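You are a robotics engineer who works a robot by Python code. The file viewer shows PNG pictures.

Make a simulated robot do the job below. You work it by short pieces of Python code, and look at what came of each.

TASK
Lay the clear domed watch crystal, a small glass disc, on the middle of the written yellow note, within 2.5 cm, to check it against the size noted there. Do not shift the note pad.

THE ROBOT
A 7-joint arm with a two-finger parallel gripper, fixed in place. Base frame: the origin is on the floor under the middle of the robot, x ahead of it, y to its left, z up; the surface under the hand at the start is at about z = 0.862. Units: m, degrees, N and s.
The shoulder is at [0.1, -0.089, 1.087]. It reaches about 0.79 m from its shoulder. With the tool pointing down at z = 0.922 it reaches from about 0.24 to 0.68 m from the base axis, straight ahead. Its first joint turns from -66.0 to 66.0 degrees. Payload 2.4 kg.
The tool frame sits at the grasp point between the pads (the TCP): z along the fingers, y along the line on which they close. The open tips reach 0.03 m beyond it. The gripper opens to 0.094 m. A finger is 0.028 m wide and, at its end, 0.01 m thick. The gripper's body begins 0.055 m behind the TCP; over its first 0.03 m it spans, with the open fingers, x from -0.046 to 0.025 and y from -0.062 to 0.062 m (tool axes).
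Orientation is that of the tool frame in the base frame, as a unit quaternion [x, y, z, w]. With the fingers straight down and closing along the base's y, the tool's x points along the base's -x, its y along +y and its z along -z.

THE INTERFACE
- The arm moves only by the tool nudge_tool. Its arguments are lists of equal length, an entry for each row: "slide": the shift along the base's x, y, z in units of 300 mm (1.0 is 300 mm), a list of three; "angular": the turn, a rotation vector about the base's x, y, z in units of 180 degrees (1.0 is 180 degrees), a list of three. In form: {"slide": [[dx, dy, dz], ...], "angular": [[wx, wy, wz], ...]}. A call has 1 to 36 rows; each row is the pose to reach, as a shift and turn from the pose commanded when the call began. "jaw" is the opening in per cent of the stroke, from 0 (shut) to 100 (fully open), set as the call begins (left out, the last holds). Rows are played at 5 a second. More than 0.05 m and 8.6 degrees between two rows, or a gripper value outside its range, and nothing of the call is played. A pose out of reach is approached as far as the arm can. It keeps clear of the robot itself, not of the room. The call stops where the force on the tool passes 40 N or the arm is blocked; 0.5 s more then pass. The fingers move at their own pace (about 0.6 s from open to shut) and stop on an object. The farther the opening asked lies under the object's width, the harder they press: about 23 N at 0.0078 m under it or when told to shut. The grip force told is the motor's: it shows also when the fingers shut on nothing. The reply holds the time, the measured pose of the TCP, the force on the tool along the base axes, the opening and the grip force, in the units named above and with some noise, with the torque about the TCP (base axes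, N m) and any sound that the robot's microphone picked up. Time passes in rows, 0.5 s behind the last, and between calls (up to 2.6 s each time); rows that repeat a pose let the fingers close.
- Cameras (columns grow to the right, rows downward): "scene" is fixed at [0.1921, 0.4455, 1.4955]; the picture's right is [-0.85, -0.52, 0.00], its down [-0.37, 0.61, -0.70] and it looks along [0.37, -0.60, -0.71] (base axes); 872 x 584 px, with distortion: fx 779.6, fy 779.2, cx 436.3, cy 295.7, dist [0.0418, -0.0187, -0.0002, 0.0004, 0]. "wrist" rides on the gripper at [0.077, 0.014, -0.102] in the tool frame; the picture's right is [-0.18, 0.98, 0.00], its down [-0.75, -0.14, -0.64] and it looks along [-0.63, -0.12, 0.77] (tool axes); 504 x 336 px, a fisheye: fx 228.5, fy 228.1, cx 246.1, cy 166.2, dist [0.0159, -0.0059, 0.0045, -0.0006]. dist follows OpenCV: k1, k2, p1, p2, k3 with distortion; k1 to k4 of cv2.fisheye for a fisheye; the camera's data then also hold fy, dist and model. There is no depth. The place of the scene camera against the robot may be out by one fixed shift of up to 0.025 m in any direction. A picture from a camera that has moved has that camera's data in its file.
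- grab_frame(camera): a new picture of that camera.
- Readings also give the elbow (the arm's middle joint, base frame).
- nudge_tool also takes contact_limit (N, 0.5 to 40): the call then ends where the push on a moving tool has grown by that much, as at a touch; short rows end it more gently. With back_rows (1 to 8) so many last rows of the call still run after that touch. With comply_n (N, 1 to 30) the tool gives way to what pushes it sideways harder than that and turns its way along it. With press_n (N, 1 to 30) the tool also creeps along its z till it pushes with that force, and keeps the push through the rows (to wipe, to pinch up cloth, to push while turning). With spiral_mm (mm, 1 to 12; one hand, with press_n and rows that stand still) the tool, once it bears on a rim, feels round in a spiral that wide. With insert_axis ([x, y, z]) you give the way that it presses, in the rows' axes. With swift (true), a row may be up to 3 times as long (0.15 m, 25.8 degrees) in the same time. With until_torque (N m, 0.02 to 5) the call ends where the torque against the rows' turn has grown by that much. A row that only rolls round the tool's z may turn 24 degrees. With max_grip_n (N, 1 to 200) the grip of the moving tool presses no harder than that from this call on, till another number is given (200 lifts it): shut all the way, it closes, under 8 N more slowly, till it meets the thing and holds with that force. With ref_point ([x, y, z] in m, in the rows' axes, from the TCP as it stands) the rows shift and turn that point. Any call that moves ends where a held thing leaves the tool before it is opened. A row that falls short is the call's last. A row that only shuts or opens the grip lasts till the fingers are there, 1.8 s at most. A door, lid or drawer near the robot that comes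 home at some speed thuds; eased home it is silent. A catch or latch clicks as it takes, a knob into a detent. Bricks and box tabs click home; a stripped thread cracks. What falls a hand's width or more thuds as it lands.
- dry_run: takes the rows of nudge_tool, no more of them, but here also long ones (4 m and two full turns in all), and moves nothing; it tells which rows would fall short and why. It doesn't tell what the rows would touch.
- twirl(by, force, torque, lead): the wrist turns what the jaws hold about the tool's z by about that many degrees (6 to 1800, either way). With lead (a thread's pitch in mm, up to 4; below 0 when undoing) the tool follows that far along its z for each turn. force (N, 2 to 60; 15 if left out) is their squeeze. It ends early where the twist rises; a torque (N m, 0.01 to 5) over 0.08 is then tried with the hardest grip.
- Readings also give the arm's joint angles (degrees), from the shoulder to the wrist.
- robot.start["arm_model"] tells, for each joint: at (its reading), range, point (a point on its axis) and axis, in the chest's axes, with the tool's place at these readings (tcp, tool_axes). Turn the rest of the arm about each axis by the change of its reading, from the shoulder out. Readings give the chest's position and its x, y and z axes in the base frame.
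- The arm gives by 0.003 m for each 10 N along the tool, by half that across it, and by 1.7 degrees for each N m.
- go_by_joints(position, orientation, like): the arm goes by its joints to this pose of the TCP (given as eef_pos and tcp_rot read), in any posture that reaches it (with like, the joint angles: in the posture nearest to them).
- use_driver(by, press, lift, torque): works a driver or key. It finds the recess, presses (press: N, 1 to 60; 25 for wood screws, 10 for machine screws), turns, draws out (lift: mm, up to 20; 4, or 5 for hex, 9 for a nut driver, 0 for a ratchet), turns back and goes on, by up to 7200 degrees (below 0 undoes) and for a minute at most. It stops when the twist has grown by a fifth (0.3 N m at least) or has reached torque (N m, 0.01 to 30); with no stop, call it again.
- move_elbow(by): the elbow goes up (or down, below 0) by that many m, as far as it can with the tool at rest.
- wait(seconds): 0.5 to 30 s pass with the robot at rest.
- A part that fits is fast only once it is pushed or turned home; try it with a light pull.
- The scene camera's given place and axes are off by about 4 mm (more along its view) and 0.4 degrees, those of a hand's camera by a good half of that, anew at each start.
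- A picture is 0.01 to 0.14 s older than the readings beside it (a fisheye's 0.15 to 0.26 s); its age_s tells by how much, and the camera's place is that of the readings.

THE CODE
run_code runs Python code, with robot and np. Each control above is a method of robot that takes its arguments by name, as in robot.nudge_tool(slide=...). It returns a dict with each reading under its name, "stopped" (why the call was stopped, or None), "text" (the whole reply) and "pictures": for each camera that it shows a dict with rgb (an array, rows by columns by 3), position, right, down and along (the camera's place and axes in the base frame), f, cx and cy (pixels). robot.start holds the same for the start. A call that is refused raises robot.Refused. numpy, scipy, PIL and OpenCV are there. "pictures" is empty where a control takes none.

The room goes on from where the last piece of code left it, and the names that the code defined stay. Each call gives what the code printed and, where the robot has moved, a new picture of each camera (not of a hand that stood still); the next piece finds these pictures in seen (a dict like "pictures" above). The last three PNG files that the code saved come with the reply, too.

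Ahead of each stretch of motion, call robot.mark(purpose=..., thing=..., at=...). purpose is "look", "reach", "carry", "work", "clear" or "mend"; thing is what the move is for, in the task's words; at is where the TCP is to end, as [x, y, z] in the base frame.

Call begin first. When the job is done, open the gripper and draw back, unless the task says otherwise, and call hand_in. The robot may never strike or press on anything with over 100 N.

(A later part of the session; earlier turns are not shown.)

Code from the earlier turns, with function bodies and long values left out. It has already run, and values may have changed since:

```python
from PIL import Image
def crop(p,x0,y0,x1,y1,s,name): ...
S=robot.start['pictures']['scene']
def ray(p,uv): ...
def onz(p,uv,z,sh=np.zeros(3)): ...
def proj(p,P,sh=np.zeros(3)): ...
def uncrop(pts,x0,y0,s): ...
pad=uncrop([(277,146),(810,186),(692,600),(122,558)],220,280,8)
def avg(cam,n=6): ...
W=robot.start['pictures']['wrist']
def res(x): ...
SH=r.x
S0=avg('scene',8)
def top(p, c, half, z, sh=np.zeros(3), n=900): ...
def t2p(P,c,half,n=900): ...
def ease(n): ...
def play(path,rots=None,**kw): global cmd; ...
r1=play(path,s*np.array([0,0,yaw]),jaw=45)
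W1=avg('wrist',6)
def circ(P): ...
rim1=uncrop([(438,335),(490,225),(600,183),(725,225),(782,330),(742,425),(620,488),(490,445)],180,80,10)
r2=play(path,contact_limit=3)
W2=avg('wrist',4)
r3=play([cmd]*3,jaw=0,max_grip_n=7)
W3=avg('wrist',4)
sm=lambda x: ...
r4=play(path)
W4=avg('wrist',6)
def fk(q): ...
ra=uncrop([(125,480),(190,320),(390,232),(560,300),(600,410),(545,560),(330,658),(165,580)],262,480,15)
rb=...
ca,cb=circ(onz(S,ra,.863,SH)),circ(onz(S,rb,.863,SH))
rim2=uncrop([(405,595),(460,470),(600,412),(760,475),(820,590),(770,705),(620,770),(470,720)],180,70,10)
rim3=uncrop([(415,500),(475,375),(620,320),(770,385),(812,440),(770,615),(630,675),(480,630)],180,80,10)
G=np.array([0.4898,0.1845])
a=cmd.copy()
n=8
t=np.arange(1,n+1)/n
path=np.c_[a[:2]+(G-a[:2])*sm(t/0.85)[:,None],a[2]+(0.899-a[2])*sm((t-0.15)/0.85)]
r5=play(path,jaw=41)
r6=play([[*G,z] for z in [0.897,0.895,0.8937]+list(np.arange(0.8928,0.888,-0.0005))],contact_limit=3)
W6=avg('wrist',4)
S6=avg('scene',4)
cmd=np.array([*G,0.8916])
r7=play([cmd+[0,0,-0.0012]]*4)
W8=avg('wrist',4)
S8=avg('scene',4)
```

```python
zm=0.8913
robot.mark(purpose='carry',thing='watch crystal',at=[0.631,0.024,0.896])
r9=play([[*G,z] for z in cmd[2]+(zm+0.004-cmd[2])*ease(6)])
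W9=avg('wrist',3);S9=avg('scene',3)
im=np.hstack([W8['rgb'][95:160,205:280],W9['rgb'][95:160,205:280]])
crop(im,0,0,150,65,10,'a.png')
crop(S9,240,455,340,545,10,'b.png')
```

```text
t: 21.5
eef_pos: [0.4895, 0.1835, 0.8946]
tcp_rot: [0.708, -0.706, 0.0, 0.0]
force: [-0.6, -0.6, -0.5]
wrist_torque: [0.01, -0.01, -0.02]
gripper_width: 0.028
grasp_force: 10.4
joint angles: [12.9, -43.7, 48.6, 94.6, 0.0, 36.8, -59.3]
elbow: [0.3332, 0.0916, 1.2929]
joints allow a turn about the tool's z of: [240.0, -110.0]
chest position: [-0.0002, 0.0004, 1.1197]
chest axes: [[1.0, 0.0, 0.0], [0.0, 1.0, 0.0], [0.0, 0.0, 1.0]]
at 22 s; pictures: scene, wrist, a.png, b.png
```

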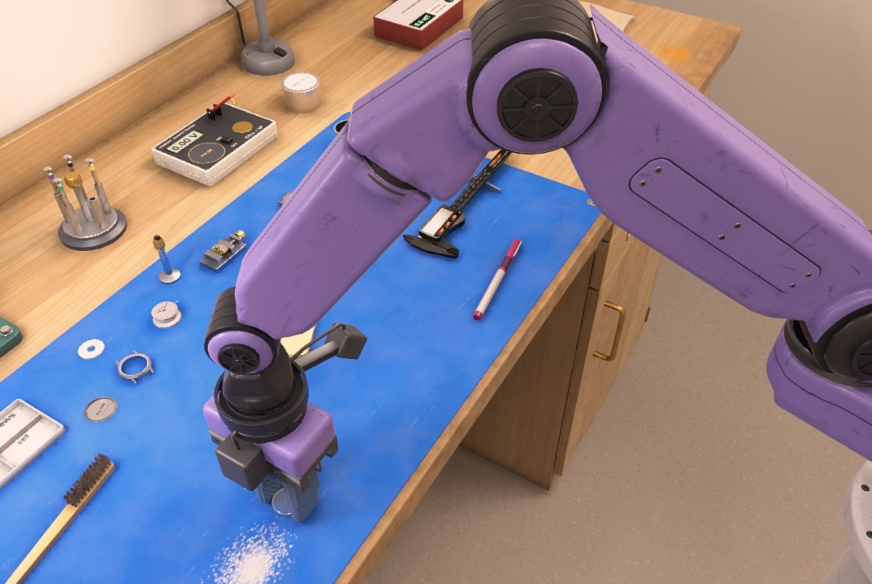

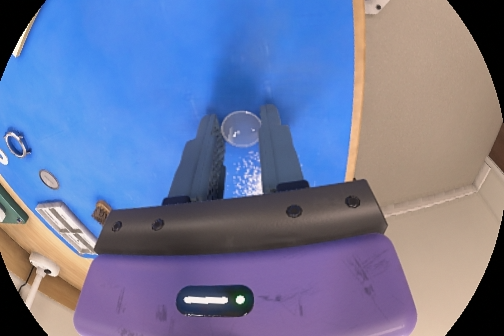

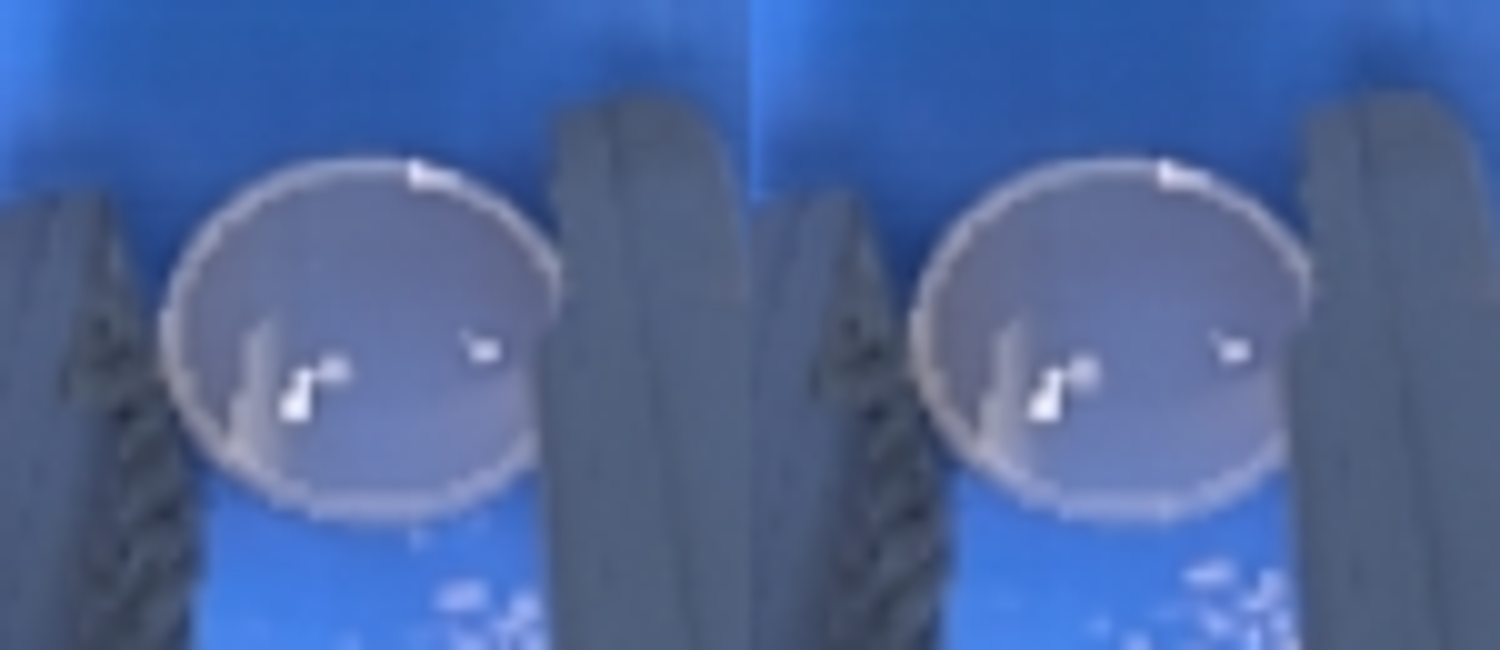

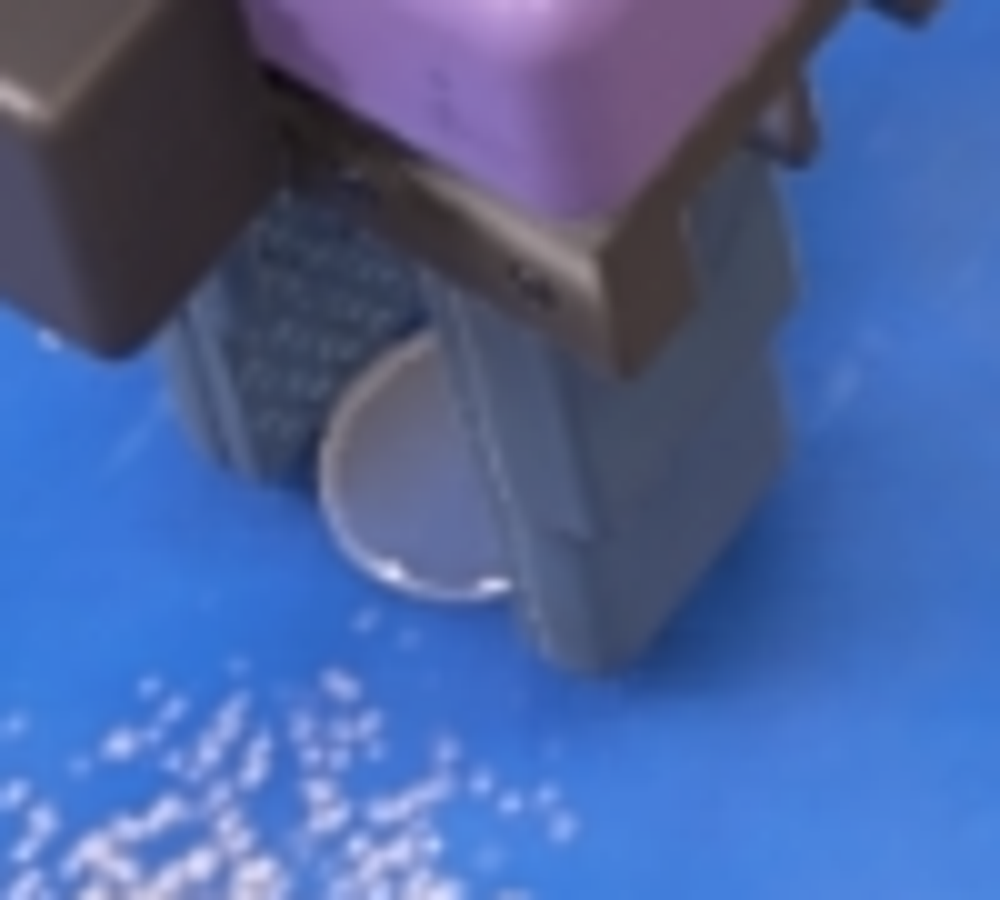

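```python
T=np.array([0.6305,0.0255])
a=cmd.copy();n=20;t=np.arange(1,n+1)/n
z=a[2]+0.011*sm(t/0.5)-0.003*sm((t-0.75)/0.25)
path=np.c_[a[:2]+(T-a[:2])*sm(t)[:,None],z]
r10=play(path)
print(fk(r10['joint angles'])[0])
W10=avg('wrist',3);S10=avg('scene',3)
crop(W10,150,50,330,200,6,'a.png')
crop(S10,220,280,340,370,8,'b.png')
```

```text
t: 25.8
eef_pos: [0.6302, 0.0253, 0.902]
tcp_rot: [0.708, -0.706, 0.0, 0.0]
force: [0.4, -0.6, 0.0]
wrist_torque: [0.0, 0.04, -0.01]
gripper_width: 0.028
grasp_force: 11.0
joint angles: [17.2, -24.5, 62.2, 62.5, 0.0, 55.4, -82.8]
elbow: [0.3949, -0.007, 1.2322]
joints allow a turn about the tool's z of: [260.0, -90.0]
chest position: [-0.0002, 0.0004, 1.1197]
chest axes: [[1.0, 0.0, 0.0], [0.0, 1.0, 0.0], [0.0, 0.0, 1.0]]
[0.6294 0.025  0.9029]
at 26 s; pictures: scene, wrist, a.png, b.png
```

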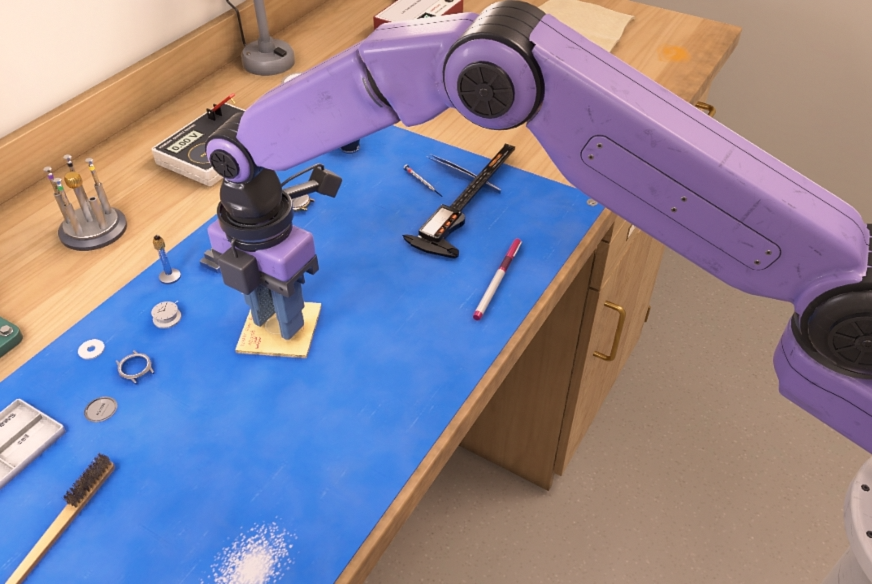

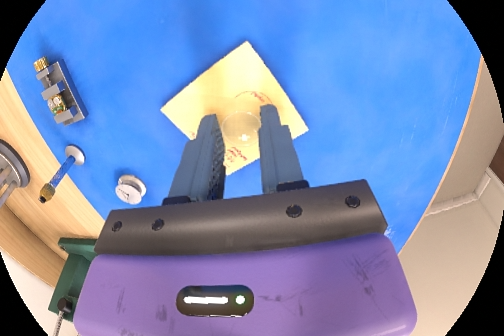

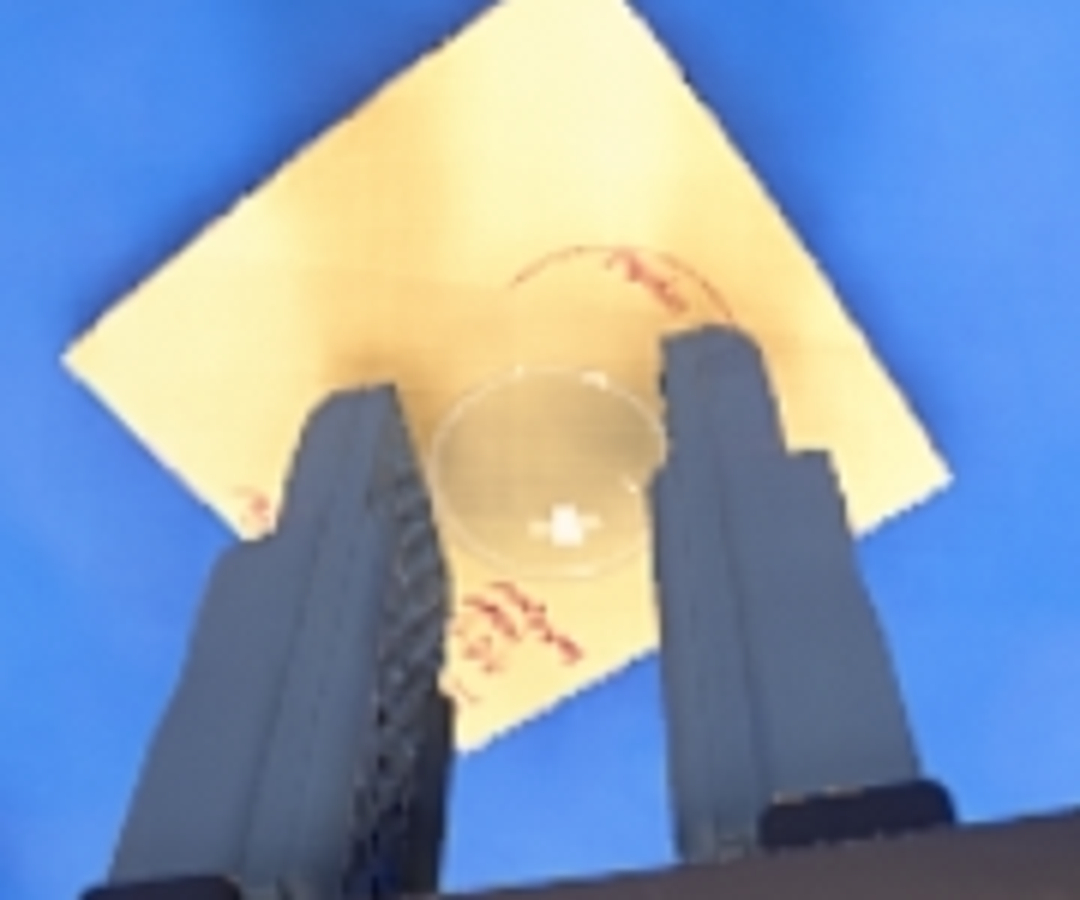

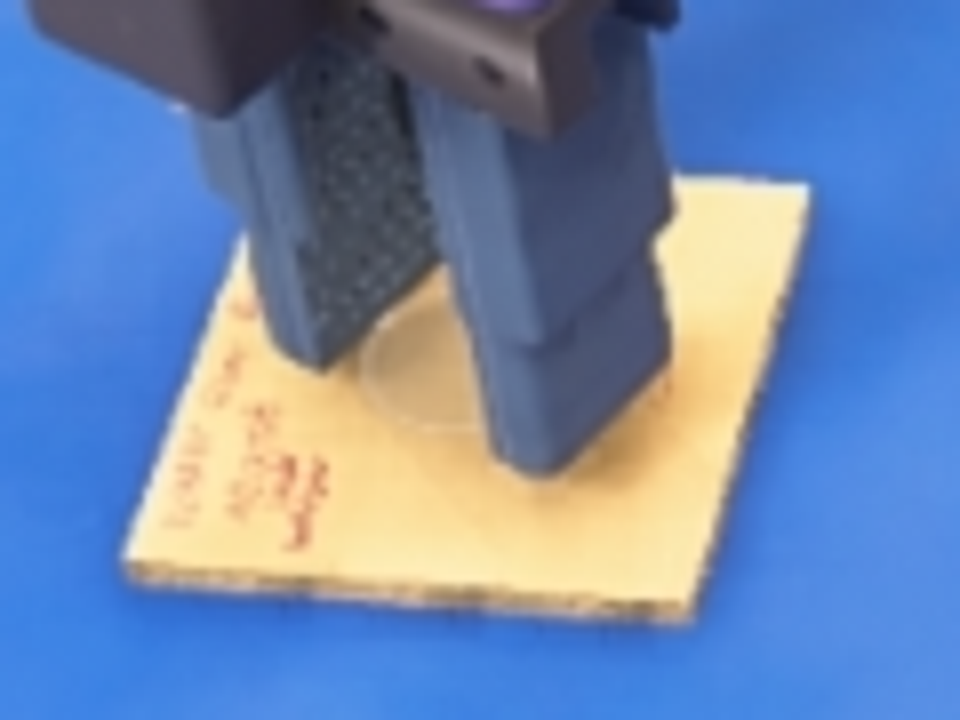

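```python
pc=onz(W10,uncrop([(62,358),(952,477)],150,50,6),0.867);print(pc,pc.mean(0),np.linalg.norm(pc[0]-pc[1])/2**.5)
print(onz(W10,uncrop([(551,472)],150,50,6),0.875))
r11=play([[*T,z] for z in [0.902,0.9005,0.899]+list(np.arange(0.898,0.892,-0.0005))],contact_limit=2)
print(fk(r11['joint angles'])[0])
W11=avg('wrist',3);S11=avg('scene',3)
crop(W11,150,50,330,200,6,'a.png')
crop(S11,220,280,340,370,8,'b.png')
```

```text
[[0.6854 0.0004 0.867 ]
 [0.5869 0.0354 0.867 ]] [0.6362 0.0179 0.867 ] 0.07389201338636665
[[0.6324 0.0223 0.875 ]]
t: 28.5
eef_pos: [0.6306, 0.0262, 0.8964]
tcp_rot: [0.708, -0.706, 0.0, 0.0]
force: [-0.5, 0.0, 0.2]
wrist_torque: [0.02, -0.01, 0.0]
gripper_width: 0.028
grasp_force: 11.0
joint angles: [17.1, -24.4, 63.0, 62.3, 0.0, 54.6, -82.7]
elbow: [0.3953, -0.0061, 1.2296]
joints allow a turn about the tool's z of: [260.0, -90.0]
chest position: [-0.0002, 0.0004, 1.1197]
chest axes: [[1.0, 0.0, 0.0], [0.0, 1.0, 0.0], [0.0, 0.0, 1.0]]
stopped in row 11: the force on the tool changed by as much as was asked; the commanded pose now lies on the row's line, as far along as the tool got
[0.6303 0.0254 0.8967]
at 28 s; pictures: scene, wrist, a.png, b.png
```

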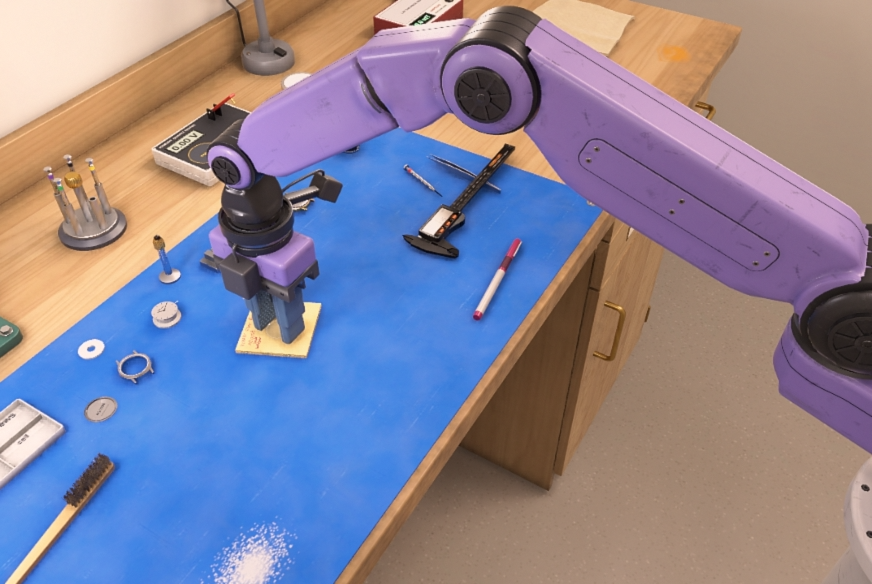

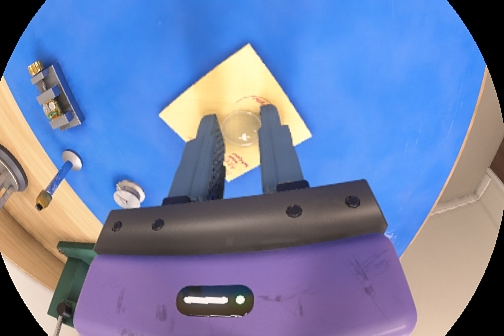

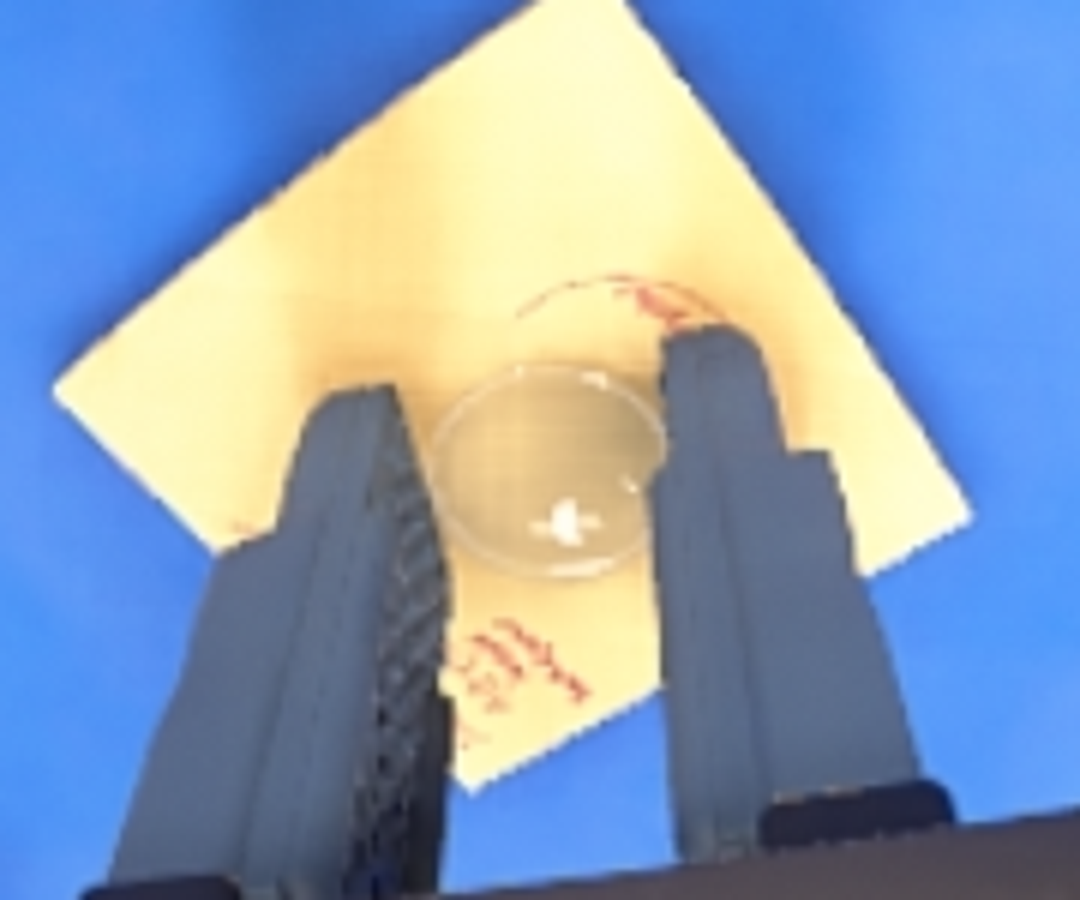

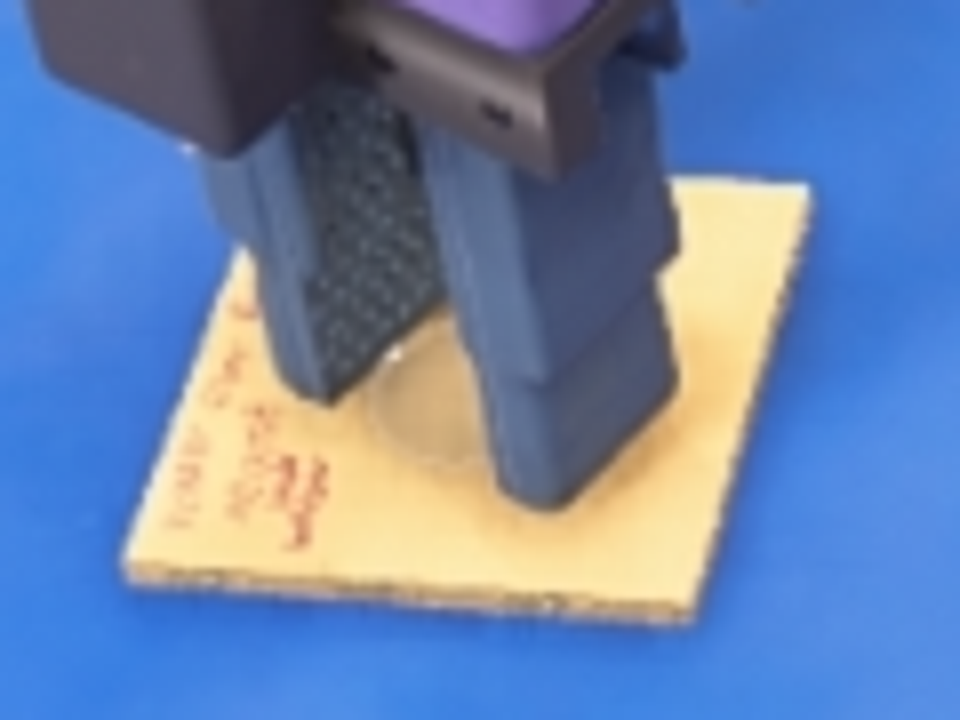

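```python
cmd=np.array([*T,0.8965])
end=np.array([0.595,0.02,1.01])
robot.mark(purpose='clear',thing='watch crystal',at=end.tolist())
r12=play([cmd]*2,jaw=45)
assert r12['gripper_width']>0.036
a=cmd.copy();n=10;t=np.arange(1,n+1)/n
path=np.c_[a[:2]+(end[:2]-a[:2])*sm((t-0.3)/0.7)[:,None],a[2]+(end[2]-a[2])*sm(t)]
r13=play(path,jaw=100)
W13=avg('wrist',6);S13=avg('scene',8)
crop(W13,150,40,300,150,7,'a.png')
crop(S13,220,280,340,370,8,'b.png')
d=np.abs(S13['rgb'].astype(int)-S0['rgb'].astype(int))
Image.fromarray(np.clip(d*4,0,255).astype(np.uint8)).save('c.png')
```

```text
t: 29.2
eef_pos: [0.6306, 0.0262, 0.8964]
tcp_rot: [0.708, -0.706, 0.0, 0.0]
force: [0.9, 0.3, 0.3]
mean force: [0.23, 0.01, 0.12]
wrist_torque: [-0.01, 0.02, -0.01]
gripper_width: 0.0428
grasp_force: 0.1
joint angles: [17.1, -24.4, 63.0, 62.3, 0.0, 54.6, -82.7]
elbow: [0.3953, -0.0061, 1.2296]
joints allow a turn about the tool's z of: [260.0, -90.0]
chest position: [-0.0002, 0.0004, 1.1197]
chest axes: [[1.0, 0.0, 0.0], [0.0, 1.0, 0.0], [0.0, 0.0, 1.0]]
t: 31.5
eef_pos: [0.5948, 0.0189, 1.0076]
tcp_rot: [0.708, -0.706, 0.0, -0.001]
force: [0.2, -0.2, 1.0]
wrist_torque: [0.01, 0.01, 0.01]
gripper_width: 0.0942
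grasp_force: 0.0
joint angles: [19.2, -26.9, 44.5, 73.4, 0.0, 62.0, -82.4]
elbow: [0.3472, -0.0159, 1.311]
joints allow a turn about the tool's z of: [260.0, -90.0]
chest position: [-0.0002, 0.0004, 1.1197]
chest axes: [[1.0, 0.0, 0.0], [0.0, 1.0, 0.0], [0.0, 0.0, 1.0]]
at 32 s; pictures: scene, wrist, a.png, b.png, c.png
```

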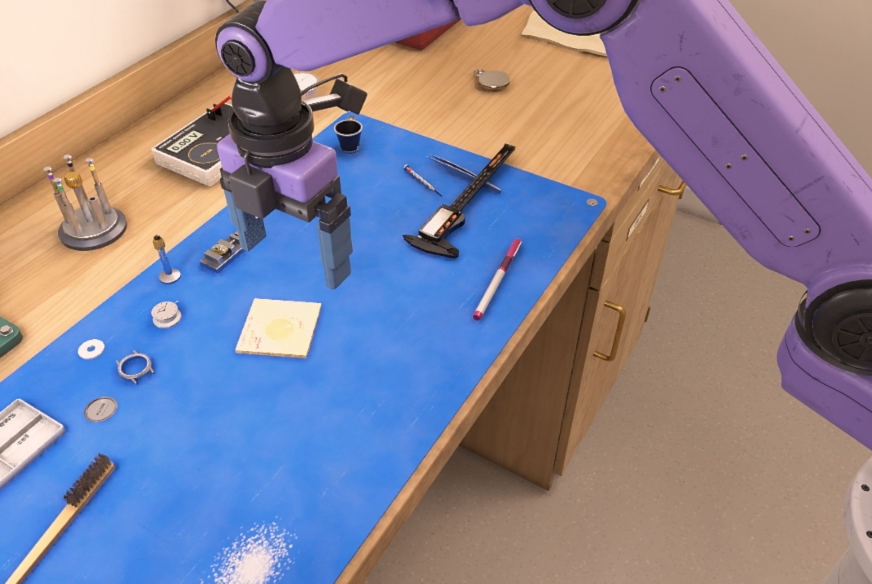

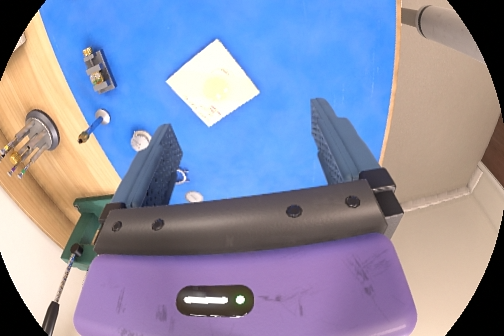

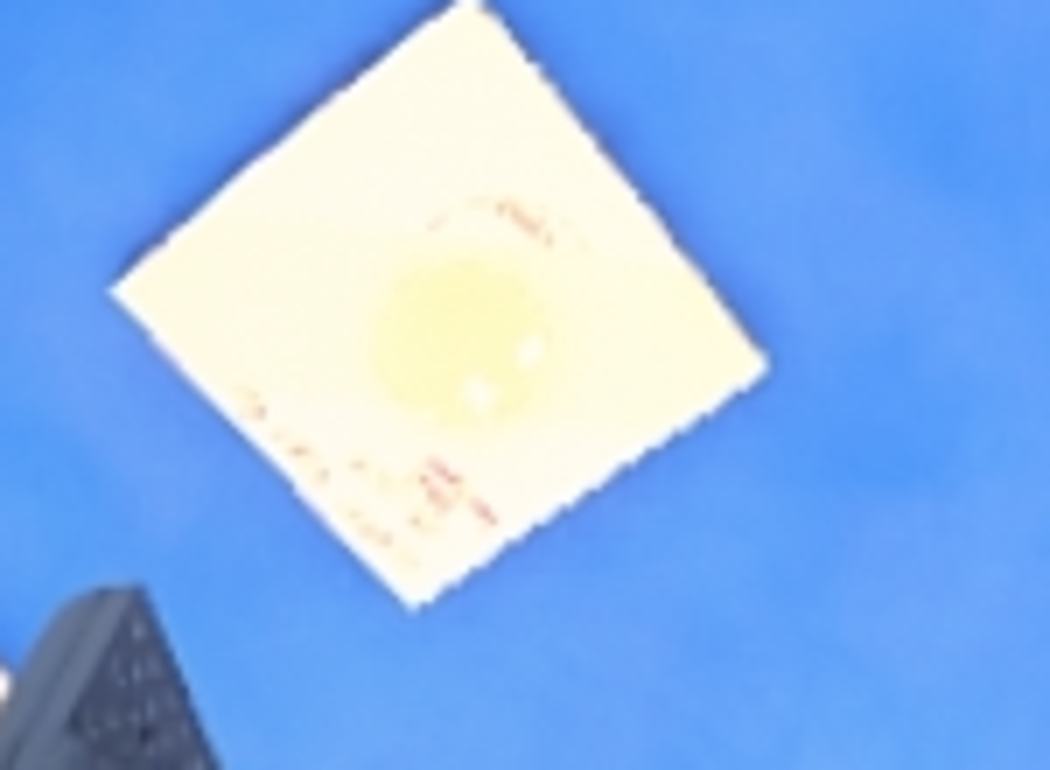

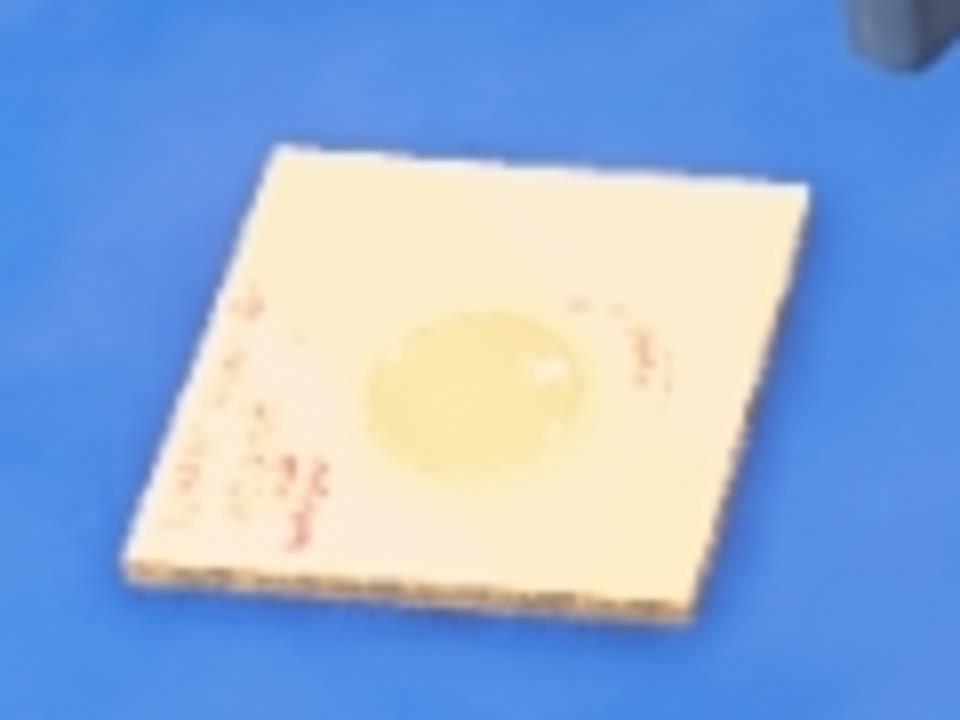

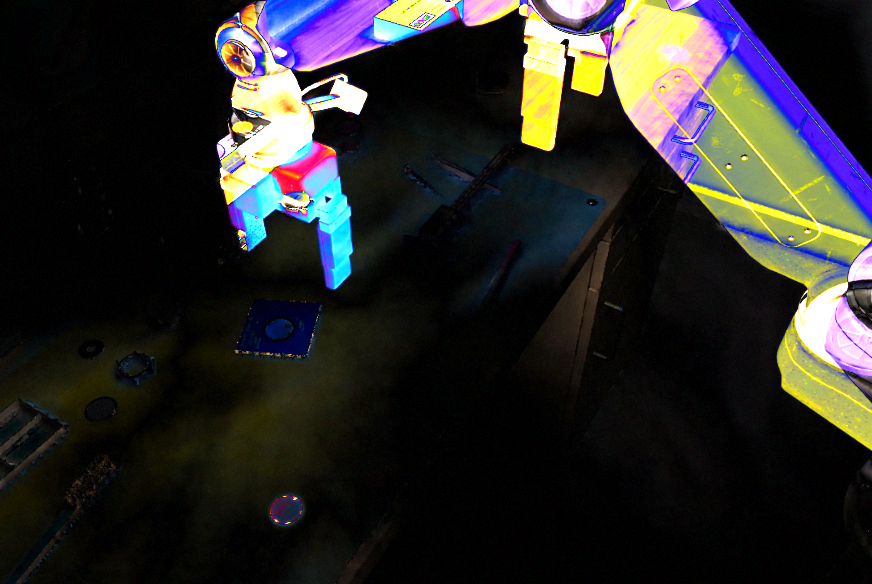

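```python
c=onz(S,uncrop([(476,394)],220,280,8),0.868,SH)[0];m=onz(S,pad,0.867,SH).mean(0)
print('off middle, mm',np.linalg.norm((c-m)[:2])*1000)
def cen(p):
    k=(p['rgb'][294:365,228:325,0]>170);y,x=np.nonzero(k);return x.mean(),y.mean(),k.sum()
print(cen(S0),cen(S13))
```

```text
off middle, mm 6.107976142897602
(np.float64(50.539848445257384), np.float64(33.41651424091978), np.int64(3827)) (np.float64(50.55141890132778), np.float64(33.402759697995315), np.int64(3841))
at 32 s; pictures: none, as the robot has not moved
```

Request:
hand_in()

```text
Handed in.
```

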